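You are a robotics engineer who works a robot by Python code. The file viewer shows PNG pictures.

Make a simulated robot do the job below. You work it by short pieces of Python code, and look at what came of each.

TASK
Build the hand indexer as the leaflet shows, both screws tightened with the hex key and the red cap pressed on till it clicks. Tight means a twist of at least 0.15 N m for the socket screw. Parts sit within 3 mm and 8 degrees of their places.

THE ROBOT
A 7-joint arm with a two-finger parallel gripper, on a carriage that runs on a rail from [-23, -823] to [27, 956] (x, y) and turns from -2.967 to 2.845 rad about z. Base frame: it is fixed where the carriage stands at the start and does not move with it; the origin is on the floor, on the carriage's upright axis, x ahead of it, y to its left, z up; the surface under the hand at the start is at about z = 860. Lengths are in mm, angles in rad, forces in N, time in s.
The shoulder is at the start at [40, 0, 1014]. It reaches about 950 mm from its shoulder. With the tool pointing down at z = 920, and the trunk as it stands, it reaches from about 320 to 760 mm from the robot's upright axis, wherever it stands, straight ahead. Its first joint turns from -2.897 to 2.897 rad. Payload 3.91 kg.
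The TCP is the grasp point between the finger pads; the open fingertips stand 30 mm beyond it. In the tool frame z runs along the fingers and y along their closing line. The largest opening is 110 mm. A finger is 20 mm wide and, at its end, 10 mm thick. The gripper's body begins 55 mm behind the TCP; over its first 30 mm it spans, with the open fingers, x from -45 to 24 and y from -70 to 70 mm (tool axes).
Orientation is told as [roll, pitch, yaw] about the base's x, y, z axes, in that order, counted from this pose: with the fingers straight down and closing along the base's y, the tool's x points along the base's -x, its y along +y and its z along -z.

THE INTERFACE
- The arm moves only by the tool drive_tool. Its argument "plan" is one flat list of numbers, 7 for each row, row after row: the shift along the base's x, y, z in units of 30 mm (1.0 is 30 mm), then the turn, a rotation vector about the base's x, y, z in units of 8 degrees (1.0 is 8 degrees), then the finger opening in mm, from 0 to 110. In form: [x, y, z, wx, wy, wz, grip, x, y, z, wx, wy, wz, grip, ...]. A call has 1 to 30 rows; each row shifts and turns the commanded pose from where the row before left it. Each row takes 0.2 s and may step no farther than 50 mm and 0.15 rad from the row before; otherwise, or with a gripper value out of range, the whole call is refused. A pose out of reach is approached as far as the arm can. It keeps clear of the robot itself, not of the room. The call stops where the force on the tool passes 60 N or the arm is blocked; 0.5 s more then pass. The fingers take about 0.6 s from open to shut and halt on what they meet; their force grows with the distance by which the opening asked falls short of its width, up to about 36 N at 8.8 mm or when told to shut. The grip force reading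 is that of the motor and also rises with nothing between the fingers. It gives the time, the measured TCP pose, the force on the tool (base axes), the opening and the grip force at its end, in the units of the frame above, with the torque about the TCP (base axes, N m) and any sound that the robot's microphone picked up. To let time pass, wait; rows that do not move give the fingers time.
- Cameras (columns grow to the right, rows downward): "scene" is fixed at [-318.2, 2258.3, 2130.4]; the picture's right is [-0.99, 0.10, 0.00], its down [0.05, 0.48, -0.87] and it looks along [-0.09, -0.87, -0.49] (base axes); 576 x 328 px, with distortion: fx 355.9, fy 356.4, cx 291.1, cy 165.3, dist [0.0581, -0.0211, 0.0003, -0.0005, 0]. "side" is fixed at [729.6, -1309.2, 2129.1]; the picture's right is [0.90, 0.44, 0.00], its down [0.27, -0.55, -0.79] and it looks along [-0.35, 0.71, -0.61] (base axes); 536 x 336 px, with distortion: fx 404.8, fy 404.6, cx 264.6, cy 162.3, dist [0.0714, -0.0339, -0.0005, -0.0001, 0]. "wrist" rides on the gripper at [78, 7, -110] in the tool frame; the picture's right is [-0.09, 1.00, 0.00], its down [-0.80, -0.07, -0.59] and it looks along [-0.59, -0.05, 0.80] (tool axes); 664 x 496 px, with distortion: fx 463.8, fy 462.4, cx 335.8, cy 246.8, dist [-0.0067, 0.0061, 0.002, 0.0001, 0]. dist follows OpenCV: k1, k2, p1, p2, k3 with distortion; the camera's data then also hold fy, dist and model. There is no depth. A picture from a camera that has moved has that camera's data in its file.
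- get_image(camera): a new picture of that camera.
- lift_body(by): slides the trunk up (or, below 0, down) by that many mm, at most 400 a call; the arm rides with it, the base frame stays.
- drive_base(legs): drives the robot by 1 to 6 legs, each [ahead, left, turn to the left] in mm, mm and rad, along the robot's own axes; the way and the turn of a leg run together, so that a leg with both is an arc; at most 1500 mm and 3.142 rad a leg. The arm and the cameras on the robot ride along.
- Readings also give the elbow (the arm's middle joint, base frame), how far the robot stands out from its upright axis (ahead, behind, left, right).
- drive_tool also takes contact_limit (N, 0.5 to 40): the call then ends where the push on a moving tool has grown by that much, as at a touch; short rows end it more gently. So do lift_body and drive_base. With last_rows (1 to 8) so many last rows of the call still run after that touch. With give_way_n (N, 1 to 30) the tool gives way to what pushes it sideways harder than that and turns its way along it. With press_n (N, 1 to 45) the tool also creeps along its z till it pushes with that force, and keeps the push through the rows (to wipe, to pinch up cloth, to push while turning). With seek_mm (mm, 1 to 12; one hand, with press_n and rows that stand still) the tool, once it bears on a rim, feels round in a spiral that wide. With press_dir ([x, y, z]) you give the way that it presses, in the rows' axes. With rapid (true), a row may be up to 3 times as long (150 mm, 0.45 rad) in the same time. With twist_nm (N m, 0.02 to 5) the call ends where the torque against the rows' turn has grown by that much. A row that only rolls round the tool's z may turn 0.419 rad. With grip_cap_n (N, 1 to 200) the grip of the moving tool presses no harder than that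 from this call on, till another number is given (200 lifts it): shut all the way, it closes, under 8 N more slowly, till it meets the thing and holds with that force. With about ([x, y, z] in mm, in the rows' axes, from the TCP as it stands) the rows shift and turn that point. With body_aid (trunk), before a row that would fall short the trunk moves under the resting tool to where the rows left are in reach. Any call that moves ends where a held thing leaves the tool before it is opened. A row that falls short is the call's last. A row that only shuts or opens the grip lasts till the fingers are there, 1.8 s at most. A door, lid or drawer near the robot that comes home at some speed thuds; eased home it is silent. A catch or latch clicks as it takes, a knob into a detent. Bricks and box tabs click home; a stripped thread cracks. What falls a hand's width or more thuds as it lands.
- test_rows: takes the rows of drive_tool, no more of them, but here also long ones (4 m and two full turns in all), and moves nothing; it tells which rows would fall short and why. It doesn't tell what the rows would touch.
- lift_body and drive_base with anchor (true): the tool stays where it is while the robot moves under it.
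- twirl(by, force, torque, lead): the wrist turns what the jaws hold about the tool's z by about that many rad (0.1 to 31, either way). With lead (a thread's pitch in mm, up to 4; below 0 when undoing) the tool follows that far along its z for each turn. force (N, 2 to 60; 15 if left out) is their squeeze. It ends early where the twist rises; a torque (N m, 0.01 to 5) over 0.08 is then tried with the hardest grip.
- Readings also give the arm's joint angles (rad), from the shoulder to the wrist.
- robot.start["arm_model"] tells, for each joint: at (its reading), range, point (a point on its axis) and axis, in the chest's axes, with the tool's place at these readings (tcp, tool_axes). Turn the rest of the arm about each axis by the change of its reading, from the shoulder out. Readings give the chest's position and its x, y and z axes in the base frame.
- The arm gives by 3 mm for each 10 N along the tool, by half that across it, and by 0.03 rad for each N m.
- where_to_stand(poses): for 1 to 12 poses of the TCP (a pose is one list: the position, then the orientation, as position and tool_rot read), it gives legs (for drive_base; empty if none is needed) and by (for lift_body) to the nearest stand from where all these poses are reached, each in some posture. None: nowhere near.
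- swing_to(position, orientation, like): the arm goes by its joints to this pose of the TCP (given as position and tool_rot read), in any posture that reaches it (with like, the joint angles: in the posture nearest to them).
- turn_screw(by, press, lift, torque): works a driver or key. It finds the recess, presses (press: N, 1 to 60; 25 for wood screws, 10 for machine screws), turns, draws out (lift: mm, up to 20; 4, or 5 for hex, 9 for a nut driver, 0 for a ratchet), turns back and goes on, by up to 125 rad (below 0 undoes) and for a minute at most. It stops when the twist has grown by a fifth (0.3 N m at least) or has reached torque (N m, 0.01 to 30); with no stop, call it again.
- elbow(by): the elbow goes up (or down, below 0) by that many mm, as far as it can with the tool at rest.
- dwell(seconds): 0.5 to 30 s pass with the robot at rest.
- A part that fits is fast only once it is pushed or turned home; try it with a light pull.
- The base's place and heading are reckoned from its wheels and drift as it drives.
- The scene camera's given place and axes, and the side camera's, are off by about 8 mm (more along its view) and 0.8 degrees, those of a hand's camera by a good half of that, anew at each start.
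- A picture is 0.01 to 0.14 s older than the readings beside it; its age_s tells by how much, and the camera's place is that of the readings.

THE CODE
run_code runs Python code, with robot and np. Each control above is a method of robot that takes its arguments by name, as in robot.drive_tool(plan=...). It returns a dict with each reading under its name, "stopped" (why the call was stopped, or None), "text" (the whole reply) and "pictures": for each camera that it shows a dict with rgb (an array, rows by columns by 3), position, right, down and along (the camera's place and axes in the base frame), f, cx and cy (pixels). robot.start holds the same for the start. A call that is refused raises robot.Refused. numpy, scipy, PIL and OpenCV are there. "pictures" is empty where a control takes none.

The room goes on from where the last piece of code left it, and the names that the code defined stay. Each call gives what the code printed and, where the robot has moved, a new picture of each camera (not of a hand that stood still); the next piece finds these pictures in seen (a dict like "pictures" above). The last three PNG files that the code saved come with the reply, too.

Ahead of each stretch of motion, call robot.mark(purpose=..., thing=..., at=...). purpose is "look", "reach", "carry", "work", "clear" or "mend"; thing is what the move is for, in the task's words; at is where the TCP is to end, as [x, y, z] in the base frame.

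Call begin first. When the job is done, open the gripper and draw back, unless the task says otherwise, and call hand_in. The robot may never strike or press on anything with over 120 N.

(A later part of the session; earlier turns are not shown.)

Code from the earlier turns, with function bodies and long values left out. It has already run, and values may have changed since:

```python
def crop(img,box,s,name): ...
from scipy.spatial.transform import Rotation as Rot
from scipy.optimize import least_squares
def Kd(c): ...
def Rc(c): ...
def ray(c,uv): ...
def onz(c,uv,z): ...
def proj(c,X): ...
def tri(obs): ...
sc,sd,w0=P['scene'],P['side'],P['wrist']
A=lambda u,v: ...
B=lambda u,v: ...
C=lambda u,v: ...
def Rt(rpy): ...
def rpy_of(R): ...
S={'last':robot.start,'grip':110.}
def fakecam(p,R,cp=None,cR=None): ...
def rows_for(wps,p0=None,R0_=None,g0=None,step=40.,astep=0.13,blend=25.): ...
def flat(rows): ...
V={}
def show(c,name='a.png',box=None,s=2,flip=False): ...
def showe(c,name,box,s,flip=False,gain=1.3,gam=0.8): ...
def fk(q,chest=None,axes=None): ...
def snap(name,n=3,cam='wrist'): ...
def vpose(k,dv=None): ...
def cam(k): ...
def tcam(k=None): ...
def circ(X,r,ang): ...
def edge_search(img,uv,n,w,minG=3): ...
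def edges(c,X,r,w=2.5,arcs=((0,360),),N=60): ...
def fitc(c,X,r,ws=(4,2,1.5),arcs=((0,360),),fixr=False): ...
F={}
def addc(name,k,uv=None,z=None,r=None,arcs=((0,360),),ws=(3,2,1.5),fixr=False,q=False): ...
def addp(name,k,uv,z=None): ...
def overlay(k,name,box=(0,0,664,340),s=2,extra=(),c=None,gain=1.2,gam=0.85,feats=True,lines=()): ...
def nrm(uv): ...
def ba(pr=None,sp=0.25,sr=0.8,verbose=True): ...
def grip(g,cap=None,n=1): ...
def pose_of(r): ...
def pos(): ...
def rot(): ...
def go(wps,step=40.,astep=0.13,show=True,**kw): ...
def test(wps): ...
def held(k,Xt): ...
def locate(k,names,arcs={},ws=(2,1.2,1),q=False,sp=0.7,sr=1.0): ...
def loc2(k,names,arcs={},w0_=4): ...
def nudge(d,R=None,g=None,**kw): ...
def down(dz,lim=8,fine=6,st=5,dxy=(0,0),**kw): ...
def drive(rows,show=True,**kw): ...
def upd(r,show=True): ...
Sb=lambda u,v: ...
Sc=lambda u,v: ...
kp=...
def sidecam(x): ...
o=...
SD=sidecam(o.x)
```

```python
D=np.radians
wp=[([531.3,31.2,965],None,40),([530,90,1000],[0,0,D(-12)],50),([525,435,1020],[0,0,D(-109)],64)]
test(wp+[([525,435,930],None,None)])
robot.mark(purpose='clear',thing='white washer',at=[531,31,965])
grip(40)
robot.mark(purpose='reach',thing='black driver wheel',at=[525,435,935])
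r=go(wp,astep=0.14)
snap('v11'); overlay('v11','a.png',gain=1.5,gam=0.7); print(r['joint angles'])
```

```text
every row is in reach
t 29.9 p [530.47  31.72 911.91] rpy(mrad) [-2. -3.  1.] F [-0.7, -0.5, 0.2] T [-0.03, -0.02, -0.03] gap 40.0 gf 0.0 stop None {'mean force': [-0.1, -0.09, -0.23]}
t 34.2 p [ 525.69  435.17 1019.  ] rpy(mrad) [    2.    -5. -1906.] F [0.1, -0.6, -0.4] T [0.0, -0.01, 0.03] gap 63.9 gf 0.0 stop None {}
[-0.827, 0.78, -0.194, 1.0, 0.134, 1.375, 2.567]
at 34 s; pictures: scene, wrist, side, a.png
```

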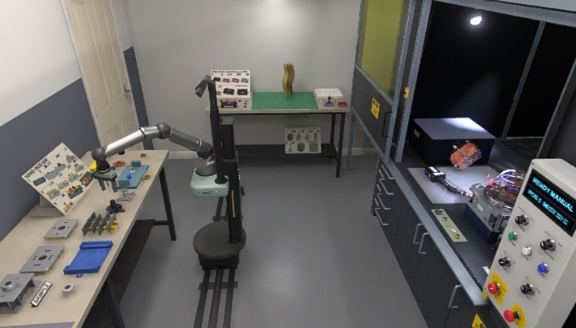

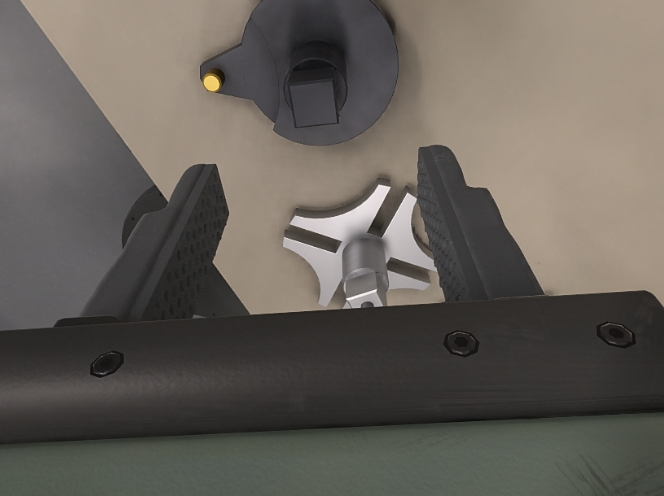

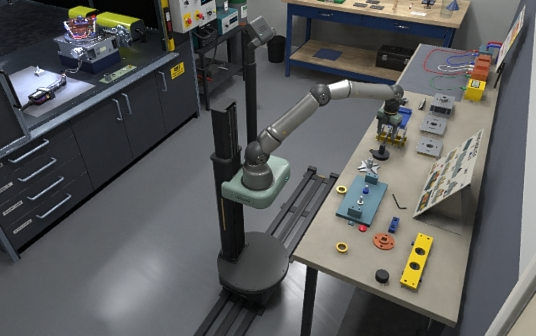

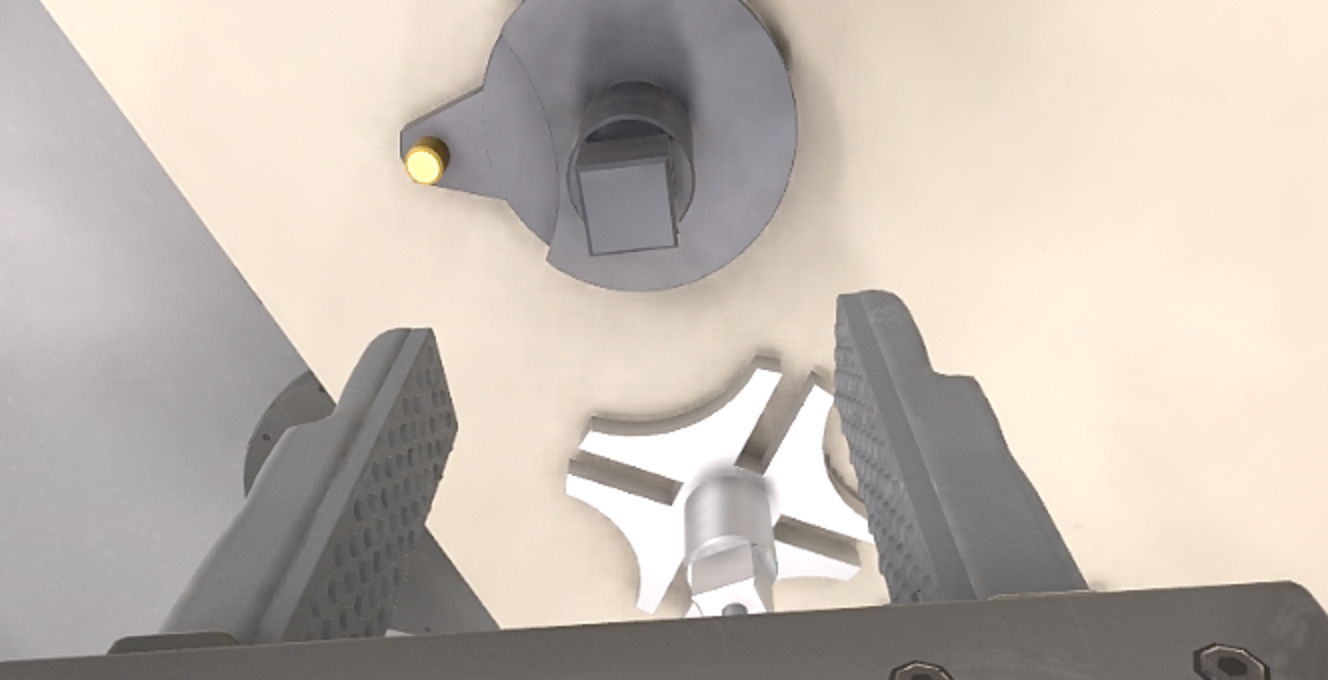

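```python
c=cam('v11')
for z in (876,878):
    print('disc',fitc(c,onz(c,C(643,128),z),42,arcs=((-140,20),))[::1][0:2])
overlay('v11','a.png',(270,25,360,140),10,gain=2.2,gam=0.9)
overlay('v11','b.png',(275,170,445,315),7,gain=1.0,gam=1)
```

```text
disc (array([523.94, 443.41, 876.  ]), np.float64(44.48727905078063))
disc (array([524.24, 443.86, 878.  ]), np.float64(44.126545284671636))
at 34 s; pictures: a.png, b.png
```

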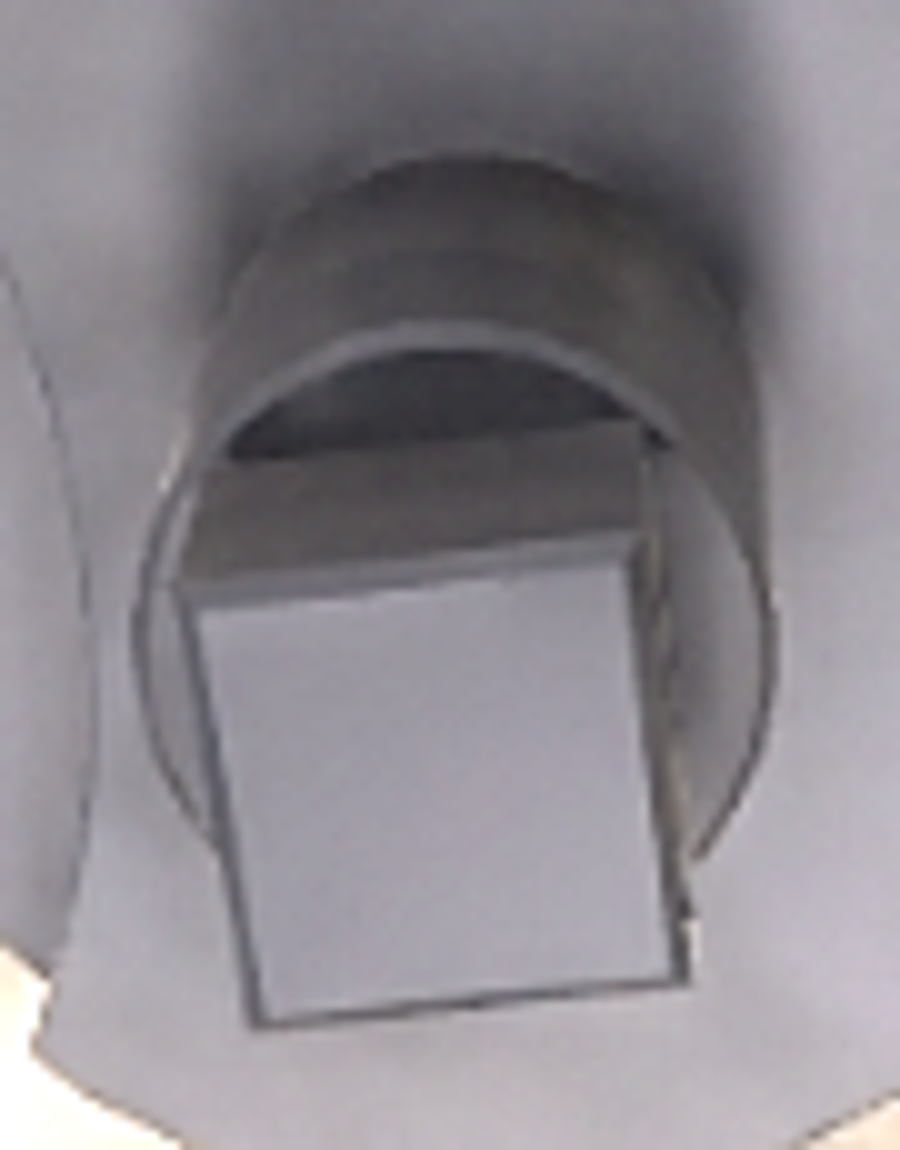

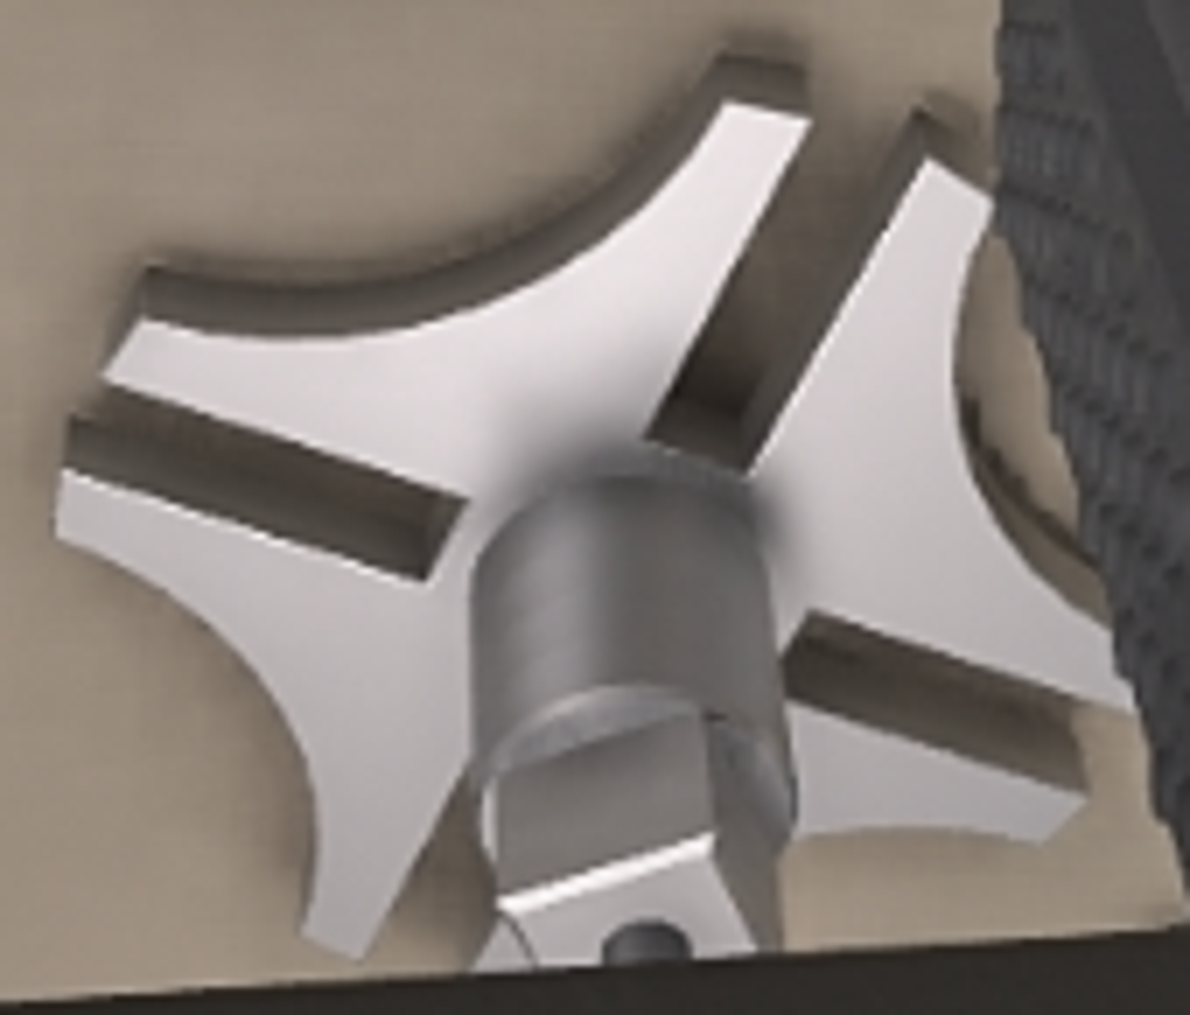

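```python
def Z(box,s): return lambda pts:(np.array(pts,float)+.5)/s-.5+np.array(box[:2])
def zfor(c,uv,xy):
    r=ray(c,uv); t=(np.array(xy)-c['position'][:2])@r[:2]/(r[:2]@r[:2]); X=c['position']+t*r; return X
def sq(Q):
    e=np.roll(Q,-1,0)-Q; a=np.degrees(np.arctan2(e[:,1],e[:,0])); return Q.mean(0),np.linalg.norm(e,axis=1),a%90
za=Z((270,25),10); zb=Z((275,170),7)
top=za([(197,611),(625,563),(672,973),(262,1020)])
for z in (925,930,935): print(sq(onz(c,top,z)))
for z in (912,916,920): print(fitc(c,onz(c,za((455,640)),z),15,arcs=((-60,10),(130,200)),ws=(2,1.2,1))[:2])
print('hub foot',fitc(c,[524.1,443.6,877],15,arcs=((10,130),),fixr=True)[:2])
cr=fitc(c,onz(c,C(423,165),877),4,ws=(2,1))[:2]; print('crank',cr,np.degrees(np.arctan2(*(cr[0][:2]-[524.1,443.6])[::-1])),np.linalg.norm(cr[0][:2]-[524.1,443.6]))
Q=onz(c,zb([(102,377),(470,499),(63,468),(428,583),(810,120),(643,440),(927,156),(748,477),(808,609),(1088,797)]),868); print(Q)
for a,b in [(0,1),(2,3),(4,5),(6,7),(0,8),(2,9)]: print(np.degrees(np.arctan2(*(Q[a]-Q[b])[1::-1]))%90,end=' ')
print(onz(c,zb((724,55)),860),onz(c,zb((725,101)),868),onz(c,zb((147,268)),860),onz(c,zb((141,319)),868))
```

```text
(array([523.43, 440.35, 925.  ]), array([18.51, 18.38, 18.71, 18.54]), array([72.01, 72.05, 72.5 , 71.45]))
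(array([524.38, 441.85, 930.  ]), array([18.05, 17.92, 18.24, 18.08]), array([72.01, 72.05, 72.5 , 71.45]))
(array([525.32, 443.35, 935.  ]), array([17.59, 17.47, 17.78, 17.62]), array([72.01, 72.05, 72.5 , 71.45]))
(array([524.48, 442.02, 912.  ]), np.float64(14.829587314808776))
(array([525.17, 443.12, 916.  ]), np.float64(14.55259780231299))
(array([525.86, 444.21, 920.  ]), np.float64(14.275606143927895))
hub foot (array([522.64, 442.82, 877.  ]), 15)
crank (array([469.94, 458.68, 877.  ]), np.float64(4.037761117396363)) 164.4436017311665 56.219906229476834
[[462.42 356.98 868.  ]
 [488.6  329.35 868.  ]
 [454.   349.08 868.  ]
 [480.57 321.58 868.  ]
 [533.73 355.45 868.  ]
 [506.71 328.92 868.  ]
 [542.14 347.57 868.  ]
 [514.39 320.62 868.  ]
 [514.04 302.86 868.  ]
 [532.16 267.21 868.  ]]
43.45324369994498 44.0216981363223 44.48430212798554 44.165685237926326 43.64867444513317 43.67117505792518 [528.03 360.6  860.  ] [527.43 360.43 868.  ] [469.16 361.92 860.  ] [468.83 361.3  868.  ]
at 34 s; pictures: none, as the robot has not moved
```

```python
X,rr,e,s_=fitc(c,[524.5,443,877],43.5,arcs=((-140,30),(112,125)),ws=(4,3,2,1.2),N=120); print(X,rr,s_,len(e))
aa=np.linspace(0,6.283,90)
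overlay('v11','a.png',(190,0,410,160),6,gain=1.6,extra=[circ(X,rr,aa),circ(X,14.5,aa),circ(X+[0,0,39],14.5,aa)])
```

```text
Traceback (most recent call last):
  File "code27", line 2, in <module>
    X,rr,e,s_=fitc(c,[524.5,443,877],43.5,arcs=((-140,30),(112,125)),ws=(4,3,2,1.2),N=120); print(X,rr,s_,len(e))
              ~~~~^^^^^^^^^^^^^^^^^^^^^^^^^^^^^^^^^^^^^^^^^^^^^^^^^^^^^^^^^^^^^^^^^^^^^^^^
TypeError: fitc() got an unexpected keyword argument 'N'
at 34 s; pictures: none, as the robot has not moved
```

```python
X,rr,e,s_=fitc(c,[524.5,443,877],43.5,arcs=((-140,30),(112,125)),ws=(4,3,2,1.2)); print(X,rr,s_,len(e))
aa=np.linspace(0,6.283,90)
overlay('v11','a.png',(190,0,410,160),6,gain=1.6,extra=[circ(X,rr,aa),circ(X,14.5,aa),circ(X+[0,0,39],14.5,aa)])
```

```text
[524.08 440.97 877.  ] 41.95518588772638 0.22209185302773876 28
at 34 s; pictures: a.png
```

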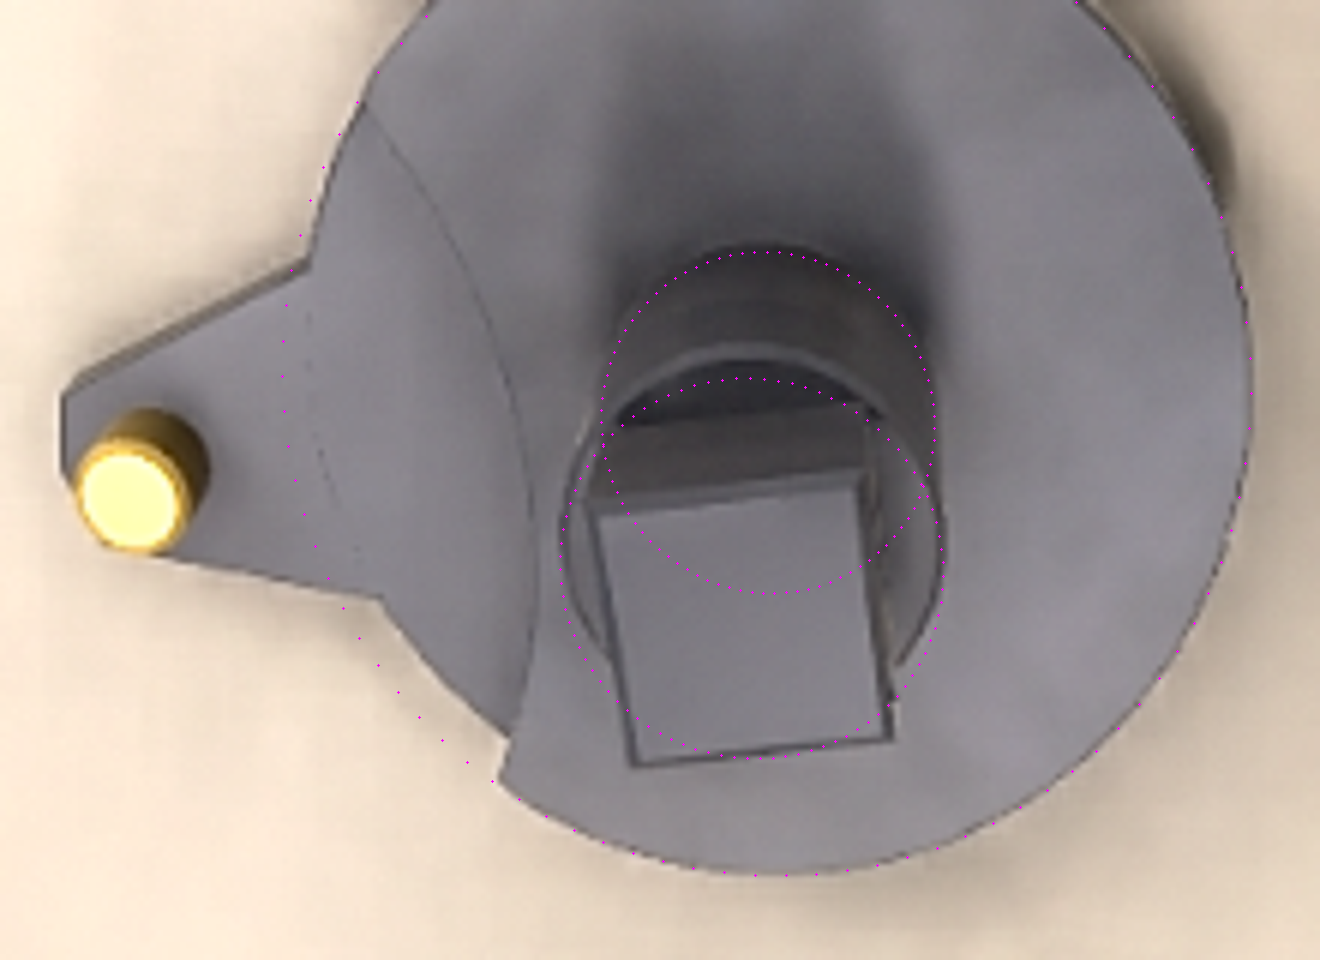

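```python
robot.mark(purpose='reach',thing='black driver wheel',at=[524,441,943])
r=go([([524.0,441.1,975],[0,0.002,D(-108)],44),([524.0,441.1,943],None,40)],step=30)
snap('v12'); c=cam('v12')
X,rr,e,s_=fitc(c,[524.1,441,877],42,arcs=((25,125),),ws=(4,3,2,1.2),fixr=True); print(X,rr,s_,len(e))
def sqp(X,a,deg): return circ(X,a/np.sqrt(2),D(deg+45+90*np.arange(5)))
overlay('v12','a.png',(170,40,470,280),4,gain=1.6,extra=[circ(X,rr,aa),circ([524.1,441,909],15,aa)],lines=[sqp([524.1,441,928],18.3,72)])
```

```text
t 35.8 p [523.56 439.64 942.96] rpy(mrad) [   -2.     2. -1889.] F [-0.7, 0.0, 0.1] T [0.03, -0.01, -0.03] gap 40.4 gf 0.0 stop None {}
[522.41 442.25 877.  ] 42 0.3128355434737808 12
at 36 s; pictures: scene, wrist, side, a.png
```

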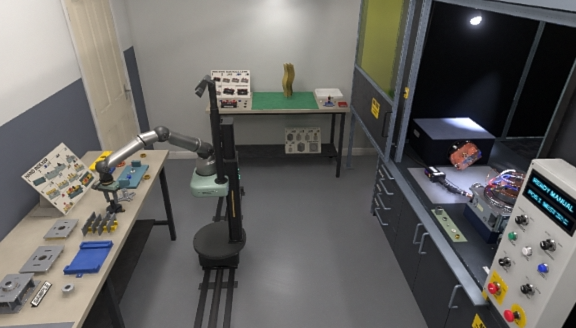

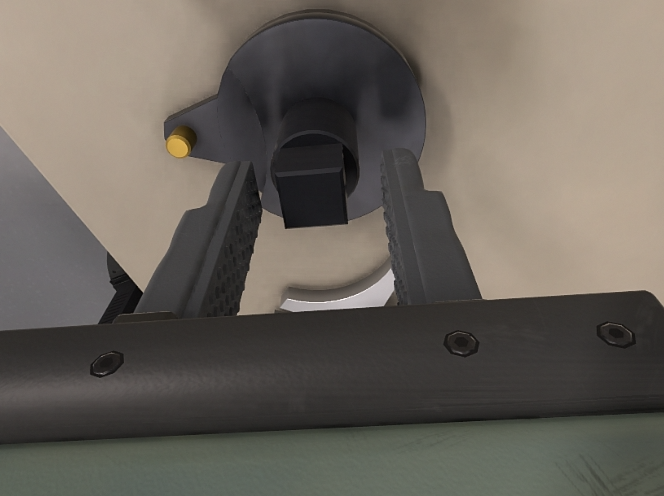

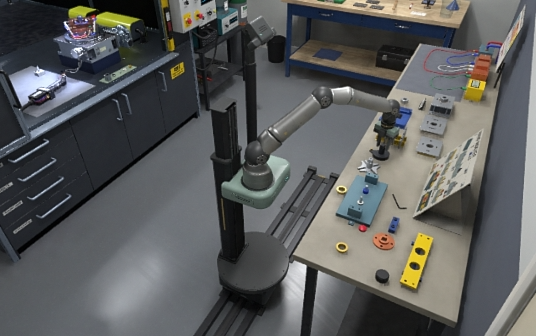

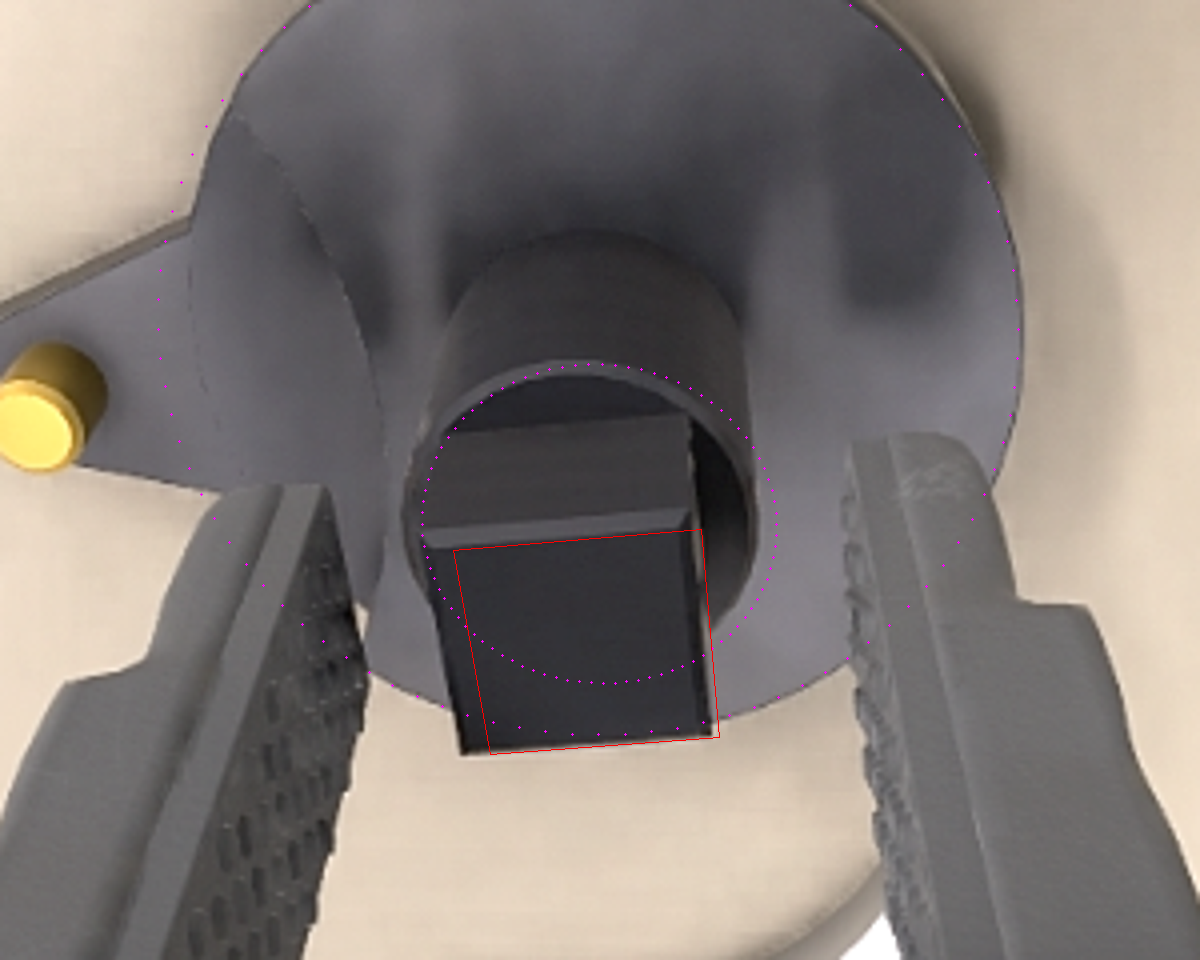

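```python
r=drive([[-1.1/30,2.0/30,0,0,0,0,30],[0,0,0,0,0,0,30],[0,0,0,0,0,0,0]],grip_cap_n=200); zg=pos()[2]
snap('v13')
yb=np.arctan2(*(F['pinL']['X']-F['pinR']['X'])[1::-1])-np.pi/2; print('base yaw',yb)
robot.mark(purpose='carry',thing='black driver wheel',at=[531,31.4,971])
p=S['cp']
r=go([([p[0],p[1],1030],None,0),([524,400,1050],[0,0,D(-100)],0),([531,60,1045],[0,0,yb],0),([531.1,31.3,1030],[0,0.002,yb],0),([531.1,31.3,1012],None,0)],astep=0.14)
snap('v14'); overlay('v14','a.png',extra=[F[n]['X'] for n in F],gain=1.5)
for k in ('v13','v14'): print(fitc(tcam(k),[0,0,zg-877],42,arcs=((-45,100),(165,195)),ws=(4,3,2,1.2))[:2], fitc(tcam(k),[0,-56.6,zg-877],4.0,ws=(4,2,1.2))[:2])
```

```text
t 36.9 p [522.98 441.81 943.07] rpy(mrad) [   -2.     2. -1889.] F [1.0, -1.4, 0.7] T [0.05, 0.04, -0.01] gap 19.8 gf 36.1 stop None {'mean force': [0.21, -0.45, 0.25]}
base yaw -0.026959768812779172
t 41.6 p [ 531.11   31.   1011.94] rpy(mrad) [  3.  -1. -29.] F [-0.4, -0.1, -11.3] T [-0.01, 0.03, -0.03] gap 19.8 gf 35.6 stop None {}
(array([-1.47, -0.72, 66.07]), np.float64(43.15503870976735)) (array([ -0.64, -57.2 ,  66.07]), np.float64(4.030180304496162))
(array([-1.41, -0.68, 66.07]), np.float64(43.29231350554777)) (array([ -0.12, -56.75,  66.07]), np.float64(4.968345820762618))
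at 42 s; pictures: scene, wrist, side, a.png
```

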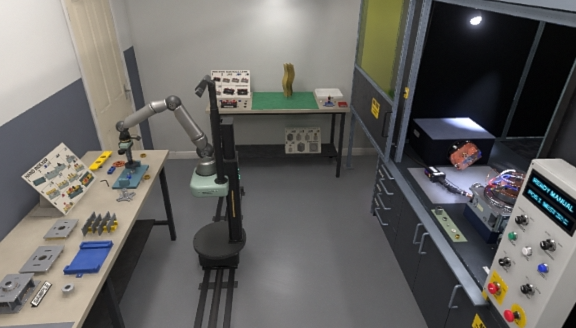

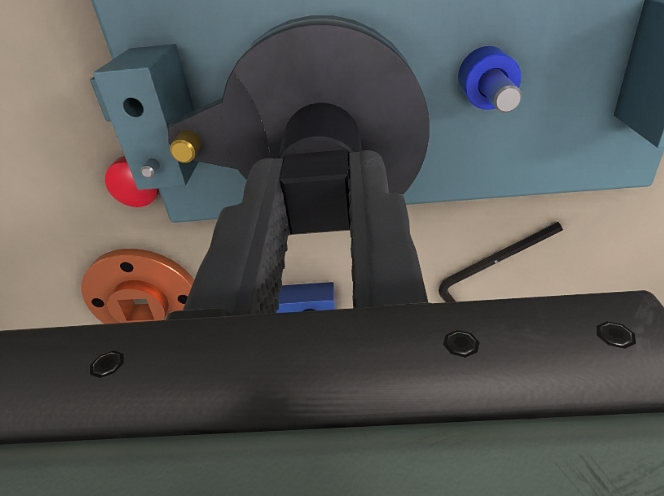

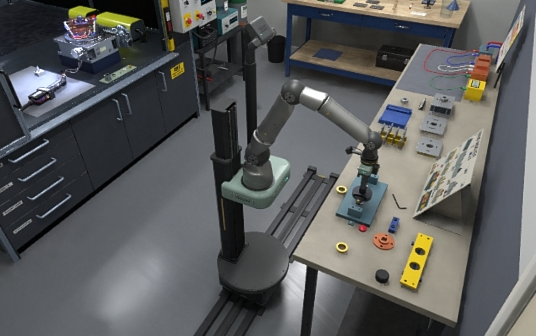

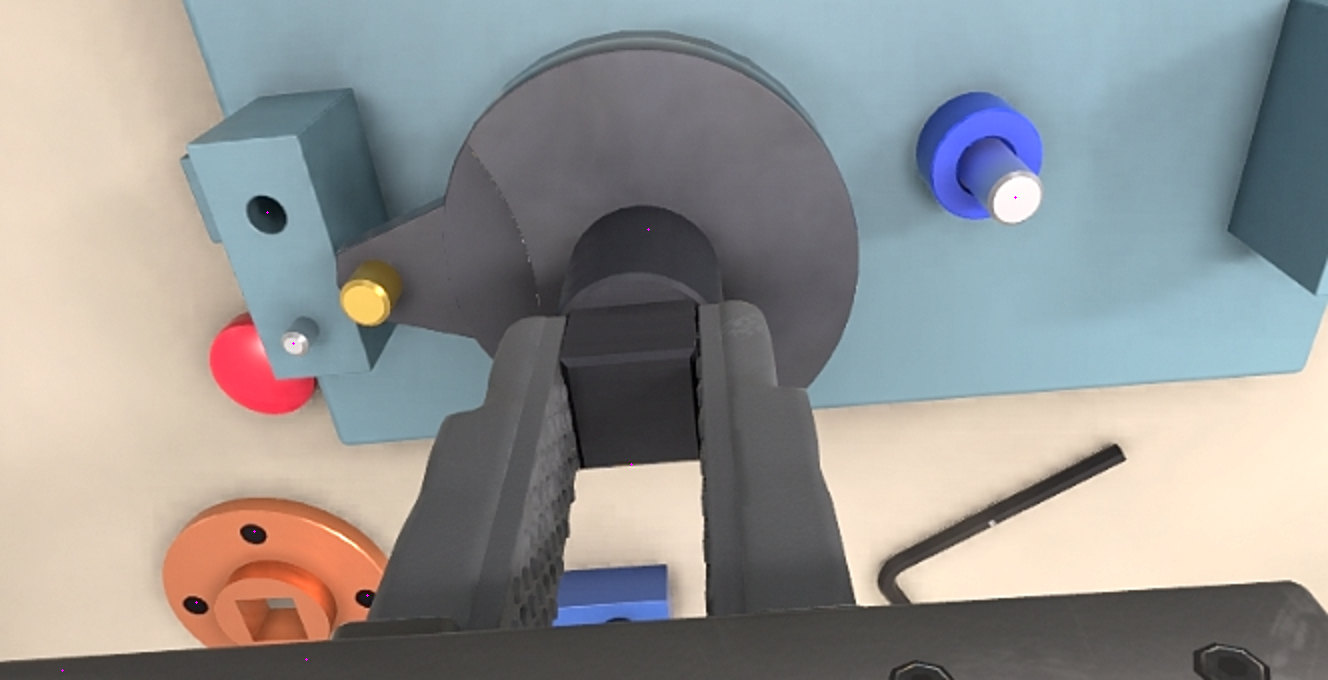

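```python
loc2('v14',['pinL','holeR','dowR','dotF','dotR'],w0_=2.5)
c=tcam('v14')
print('disc',fitc(c,[0,0,zg-877],42.3,arcs=((-30,120),),ws=(3,2,1.2)))
print('hub foot',fitc(c,[0,0,zg-877],15,arcs=((-60,60),),fixr=True,ws=(2,1.2))[:2])
print('hub top',fitc(c,[0,0,zg-909],15,arcs=((-40,40),),fixr=True,ws=(2,1.2))[:2])
overlay('v14','a.png',(160,0,450,250),4.5,c=c,gain=1.8,feats=False,extra=[circ([0,0,zg-877],42.3,aa),circ([0,0,zg-877],15,aa),circ([0,0,zg-909],15,aa),circ([0,-56.6,zg-877],4,aa[::4])],lines=[sqp([0,0,zg-927.5],20,0)])
print(held('v14',[0,0,zg-860]),F['pinR']['X'],S['cp'])
```

```text
v14 dv [-0.   -0.14 -0.77  0.94  1.24  0.25] cost 9.5
disc (array([-0.19,  0.18, 66.07]), np.float64(41.999984455750436), array([[272.72,  35.28],
       [284.26,  30.48],
       [296.48,  27.31],
       [309.  ,  24.96],
       [321.81,  24.61],
       [334.6 ,  25.59],
       [347.25,  27.72],
       [359.42,  31.56],
       [371.06,  36.59],
       [381.78,  43.07],
       [391.73,  50.4 ],
       [415.57,  77.2 ],
       [420.47,  87.72],
       [424.61,  98.28],
       [427.52, 109.05],
       [428.64, 119.94],
       [428.93, 130.67],
       [428.22, 141.23],
       [425.99, 151.42],
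       [422.88, 161.21],
       [419.05, 170.65]]), np.float64(0.15161411264173955))
hub foot (array([-0.31, -0.18, 66.07]), 15)
hub top (array([-0.33, -0.2 , 34.07]), 15)
[531.09  31.17 928.11] [531.07  31.42 919.47] [ 531.1   31.3 1012. ]
at 42 s; pictures: a.png
```

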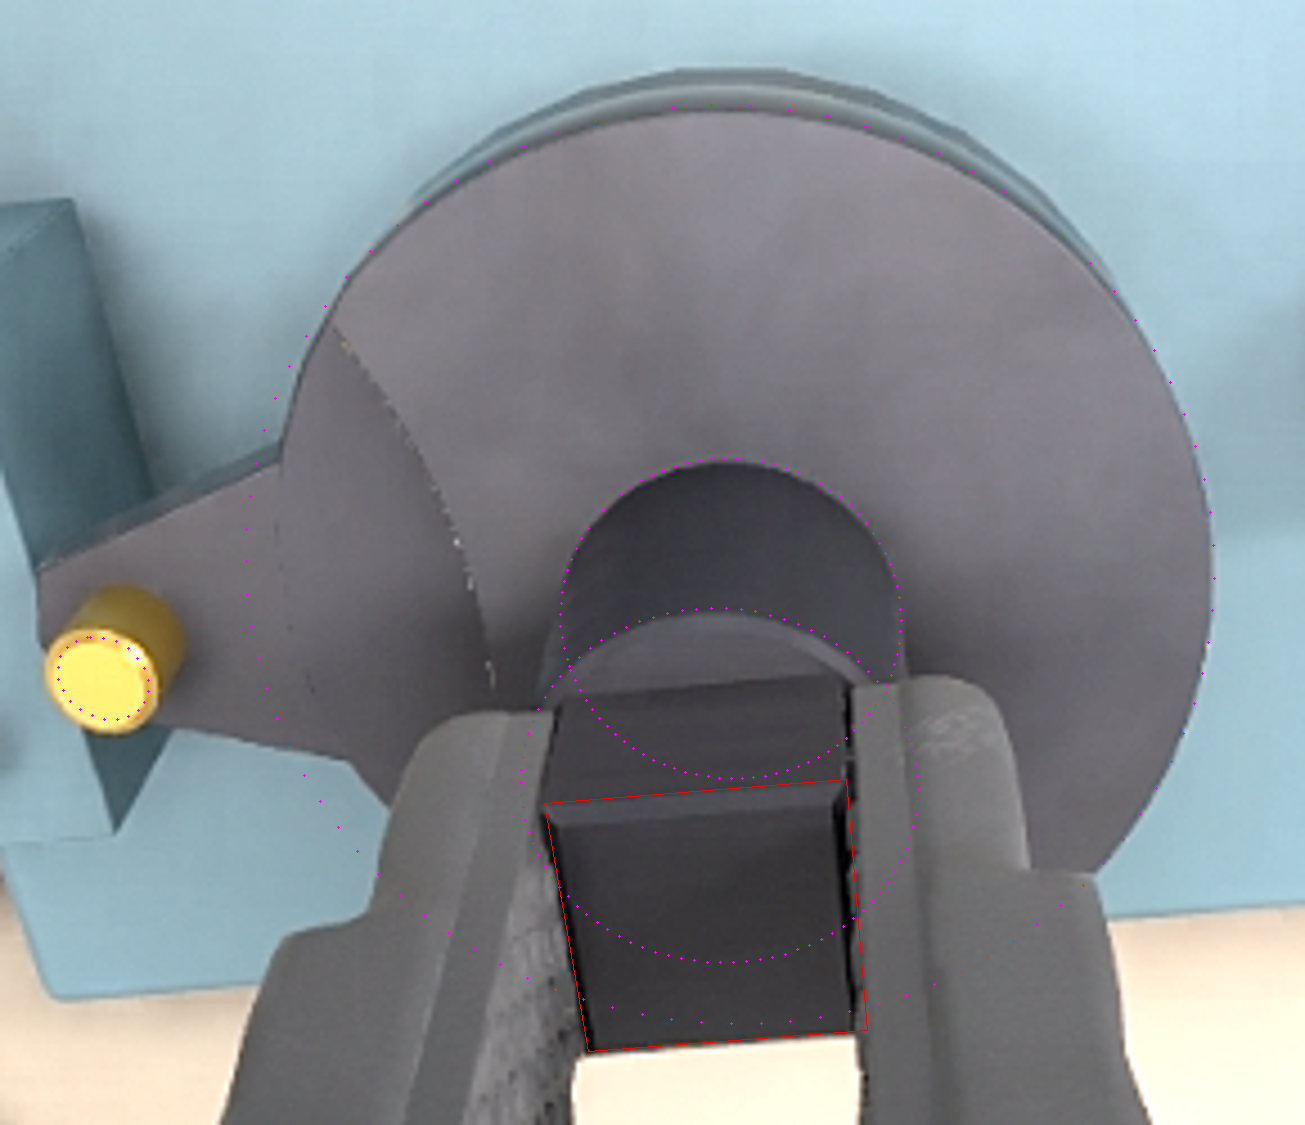

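```python
r=down(45,10,fine=9,dxy=(-0.1,0.2)); print('bottom z',pos()[2]-(zg-860))
```

```text
t 45.0 p [530.93  30.56 970.97] rpy(mrad) [  2.   2. -33.] F [1.2, 0.0, -7.0] T [0.02, 0.02, -0.04] gap 19.8 gf 36.1 stop stopped in row 14: the force on the tool changed by as much as was asked; the commanded pose now lies on the row's line, as far along as the tool got {}
bottom z 887.8995976361459
at 45 s; pictures: scene, wrist, side
```

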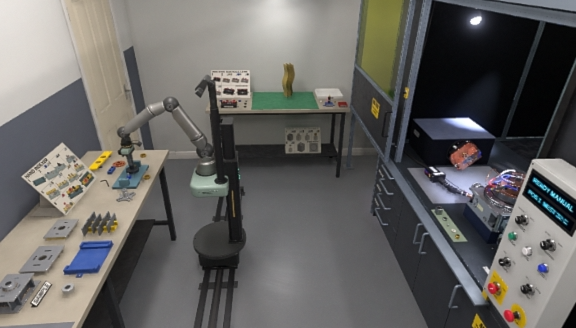

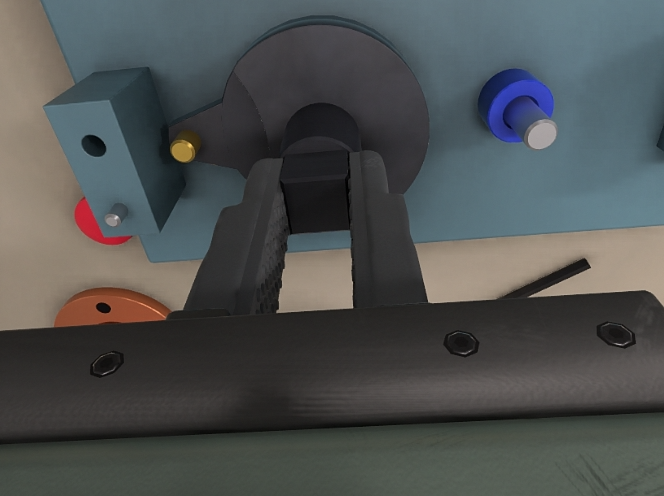

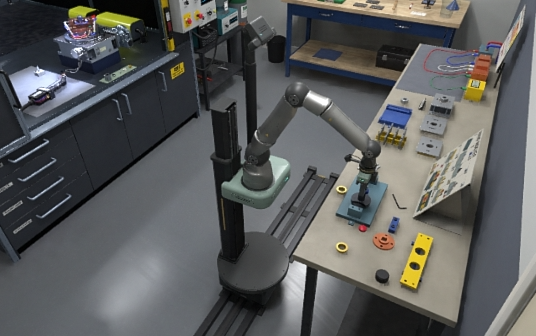

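```python
robot.mark(purpose='clear',thing='black driver wheel',at=[531,31,1005])
grip(40)
robot.mark(purpose='reach',thing='star wheel',at=[497.3,312.1,935])
r=go([([531,31.5,1002],None,40),([527,65,1015],None,42),([497.3,312.1,990],[0,0.002,D(-1.1)],46)])
snap('v15'); overlay('v15','a.png',(150,0,500,240),4,gain=1.0,gam=1)
```

```text
t 45.6 p [530.26  30.26 971.5 ] rpy(mrad) [  3.   1. -32.] F [-0.6, -0.1, 0.3] T [0.02, 0.0, 0.01] gap 39.6 gf 0.1 stop None {'mean force': [0.27, -0.01, -2.68]}
t 48.1 p [496.15 310.4  990.27] rpy(mrad) [ -2.  -0. -25.] F [0.1, 0.9, 0.8] T [-0.02, 0.02, 0.02] gap 45.7 gf 0.1 stop None {}
at 48 s; pictures: scene, wrist, side, a.png
```

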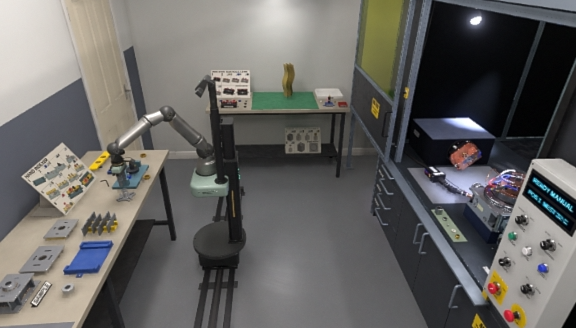

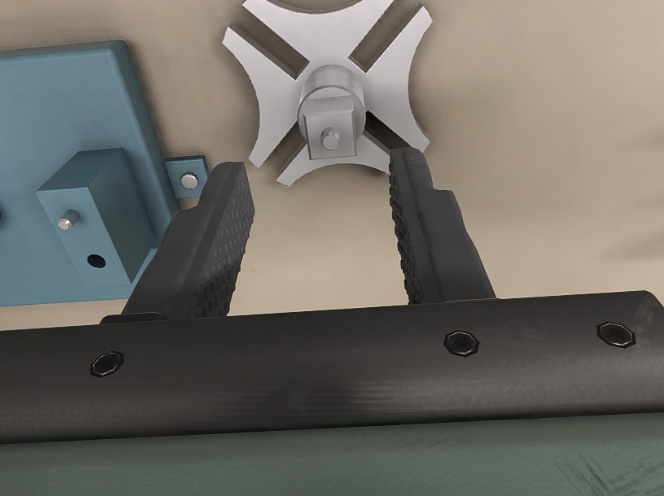

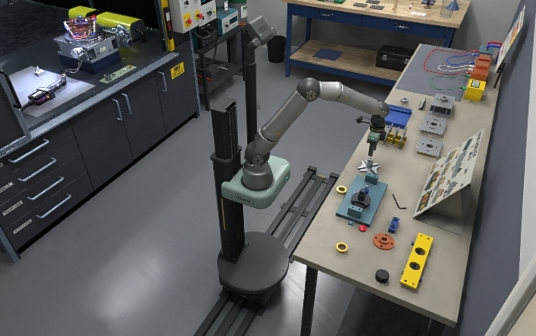

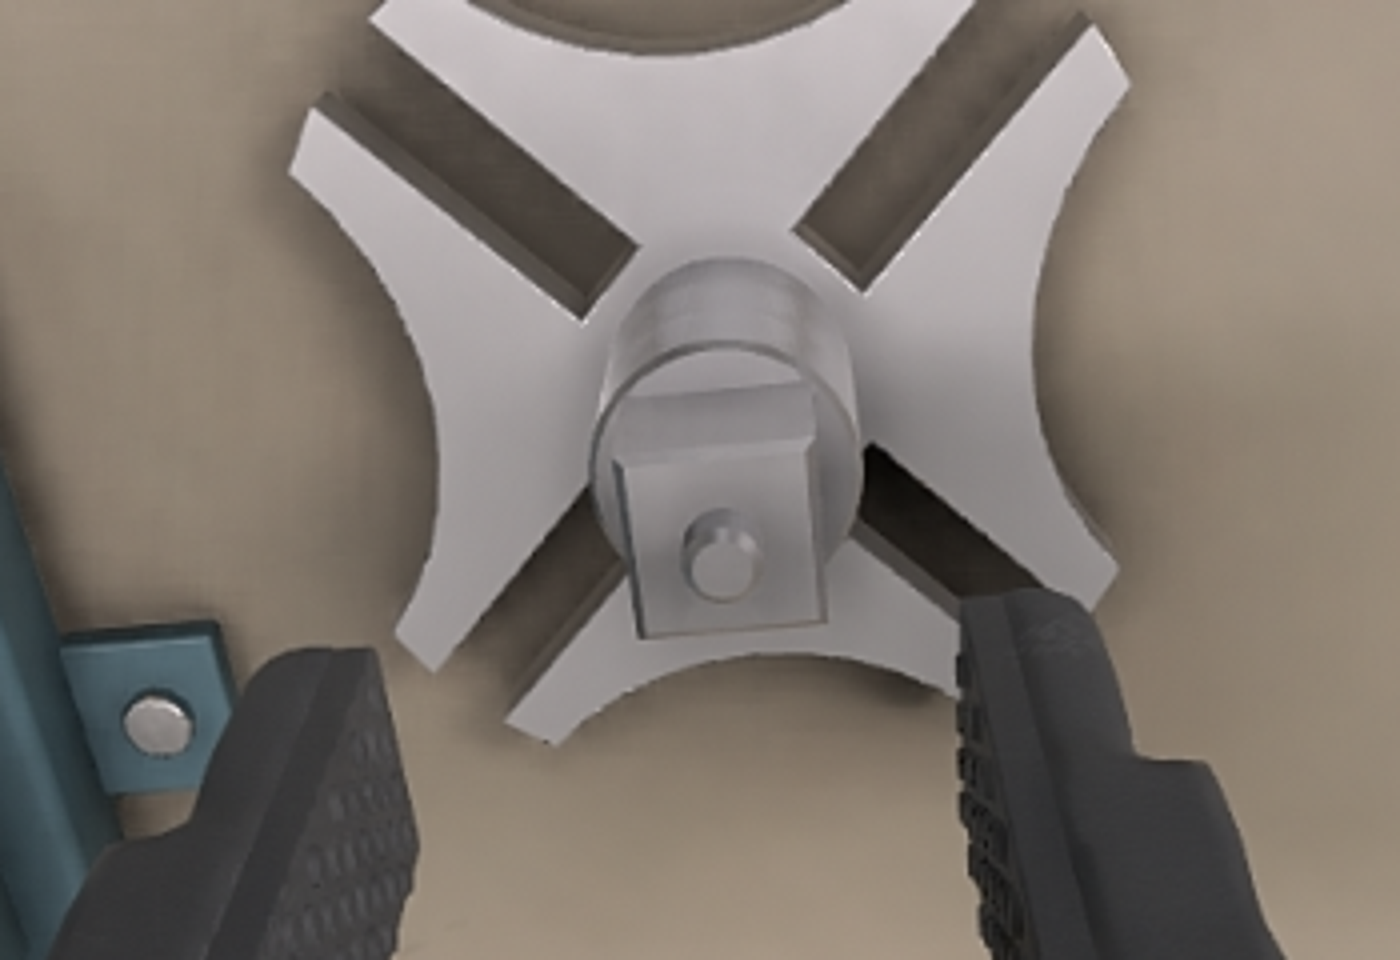

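```python
loc2('v15',['holeL','dowL'],w0_=2.5)
def seg_edges(c,A_,B_,w,n=12):
    t=np.linspace(0.12,0.88,n)[:,None]; X=A_+(B_-A_)*t; uv=proj(c,X); tg=proj(c,X+(B_-A_)*0.01)-uv; nn=np.c_[tg[:,1],-tg[:,0]]; nn/=np.linalg.norm(nn,axis=1)[:,None]
    return edge_search(c['rgb'],uv,nn,w)
def place(seg,p): return np.array(seg,float)@Rot.from_euler('z',p[2],degrees=True).as_matrix().T+[p[0],p[1],0]
def fitsegs(c,segs,p,ws=(4,2,1.2)):
    p=np.array(p,float)
    for w in ws:
        Qs=[]
        for s in segs:
            a,b=place(s,p); e=seg_edges(c,a,b,w); Qs.append(onz(c,e,a[2]) if len(e) else np.zeros((0,3)))
        def f(p):
            out=[]
            for s,Q in zip(segs,Qs):
                a,b=place(s,p); d=(b-a)/np.linalg.norm(b-a); out.append((Q-a)@np.array([-d[1],d[0],0]))
            return out
        o=least_squares(lambda p:np.concatenate(f(p)),p,loss='soft_l1',f_scale=0.15); p=o.x
    return p,np.array([np.median(x) if len(x) else np.nan for x in f(p)])
def starsegs(z,ks=range(4),r0=20): return [place([[r0,s*5.65,z],[55,s*5.65,z]],[0,0,45+90*k]) for k in ks for s in (1,-1)]
c=cam('v15'); z4=Z((150,0),4)
ps,e=fitsegs(c,starsegs(868,(1,2))+starsegs(868,(3,),28),[497.3,312.1,-1.1]); print(ps,e)
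print('sq top',zfor(c,z4([(625,466),(806,450),(819,620),(645,634)]).mean(0),ps[:2]),'stud',zfor(c,z4((722,570)),ps[:2]))
for z in (900,902): print(fitc(c,[ps[0],ps[1],z],14.5,arcs=((70,290),),ws=(2,1.2))[:2])
print(sq(onz(c,z4([(625,466),(806,450),(819,620),(645,634)]),921)))
```

```text
v15 dv [ 0.22  0.36 -0.09  0.05 -0.14 -0.09] cost 2.3
[497.57 313.83  -0.97] [ 0.14 -0.08  0.14 -0.15  0.1  -0.09]
sq top [497.57 313.81 918.67] stud [497.55 313.74 925.56]
(array([498.66, 313.86, 900.  ]), np.float64(14.945512978588376))
(array([497.91, 313.95, 902.  ]), np.float64(14.789239566518066))
(array([496.85, 313.93, 921.  ]), array([17.78, 18.09, 18.07, 18.04]), array([88.72, 88.79, 88.56, 87.86]))
at 48 s; pictures: none, as the robot has not moved
```

```python
r=go([([497.9,314.2,965],[0,0.002,D(-0.8)],40),([497.9,314.2,934.5],None,34)],step=30)
grip(0); zg=pos()[2]; snap('v16')
robot.mark(purpose='carry',thing='star wheel',at=[533.2,111.3,971.5])
r=go([([498,314,1000],None,0),([503,285,1035],None,0),([530,130,1035],[0,0.002,yb+0.002],0),([533.3,111.3,1022],None,0),([533.3,111.3,1003],None,0)])
snap('v17'); overlay('v17','a.png',extra=[F[n]['X'] for n in F],gain=1.2)
for k in ('v16','v17'): print(fitsegs(tcam(k),starsegs(zg-868,(0,3)),[0,0,0]))
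```

```text
t 49.5 p [497.21 313.65 933.18] rpy(mrad) [ -5.   2. -16.] F [-0.2, 0.2, 0.1] T [0.03, 0.01, 0.04] gap 33.6 gf 0.0 stop None {}
t 50.1 p [497.21 313.72 933.18] rpy(mrad) [ -4.   2. -16.] F [0.4, 1.7, -0.8] T [-0.24, 0.05, -0.03] gap 19.7 gf 36.4 stop None {'mean force': [0.29, 0.12, -0.27]}
t 52.8 p [ 533.96  110.43 1003.58] rpy(mrad) [ -1.   1. -25.] F [0.5, 1.4, -5.8] T [-0.02, -0.01, 0.01] gap 19.7 gf 36.1 stop None {}
(array([-0.13, -0.06,  0.1 ]), array([ 0.13, -0.18,  0.13, -0.12]))
(array([-0.14, -0.03,  0.08]), array([ 0.11, -0.12,  0.1 , -0.09]))
at 53 s; pictures: scene, wrist, side, a.png
```

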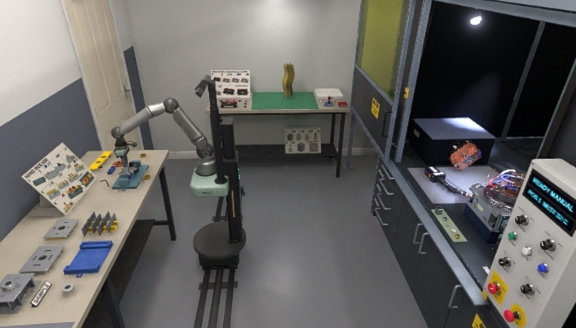

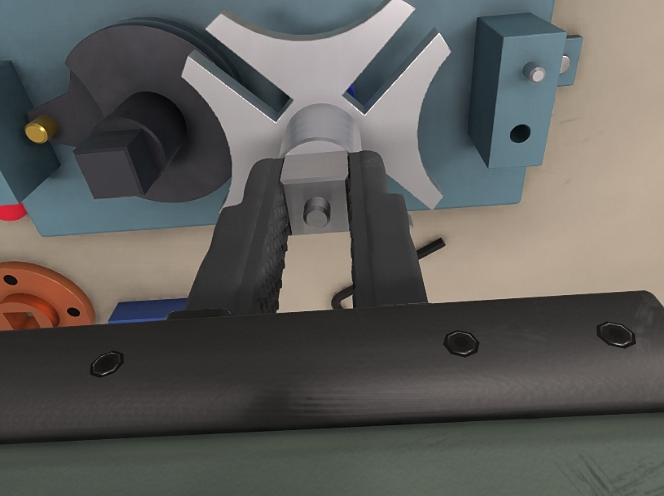

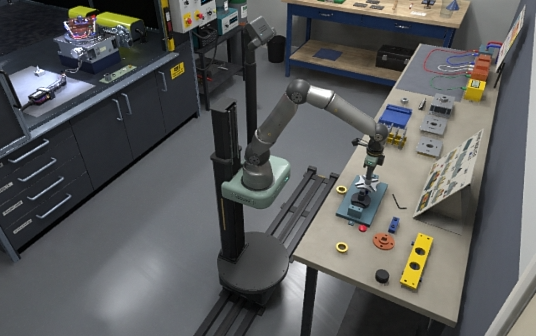

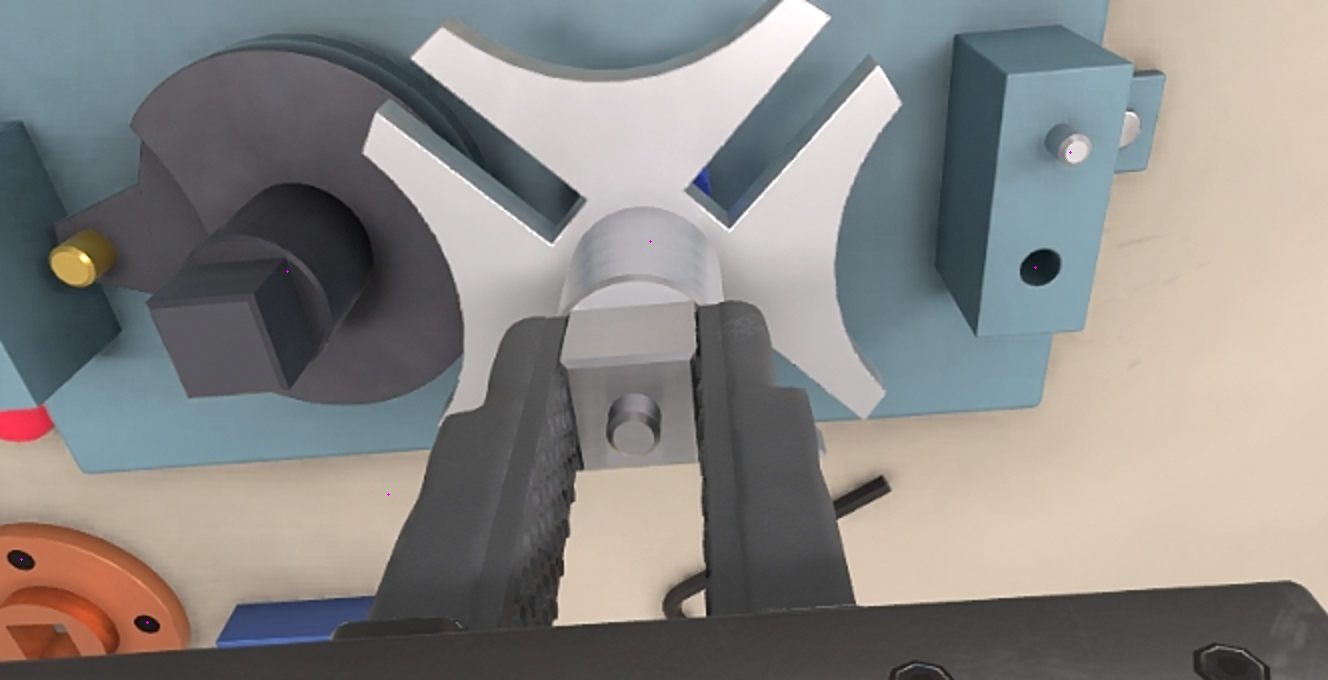

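```python
loc2('v17',['holeL','dowL','dotF','dotL'],w0_=3)
print(held('v17',[-0.14,0,zg-860]),F['pinL']['X'],S['cp'])
c=cam('v17'); print(fitc(c,[531.1,31.4,905],42,arcs=((130,220),(-10,50)),ws=(3,2,1.2))[:2], fitc(c,[529.5,-25.2,905],4,ws=(2,1.2))[:2])
```

```text
v17 dv [ 0.33 -0.69 -0.84  0.39  0.36  0.7 ] cost 9.4
[534.31 109.67 929.55] [533.23 111.3  919.71] [ 533.3  111.3 1003. ]
(array([531.19,  30.72, 905.  ]), np.float64(42.118717834720044)) (array([529.31, -25.26, 905.  ]), np.float64(4.967082894407199))
at 53 s; pictures: none, as the robot has not moved
```

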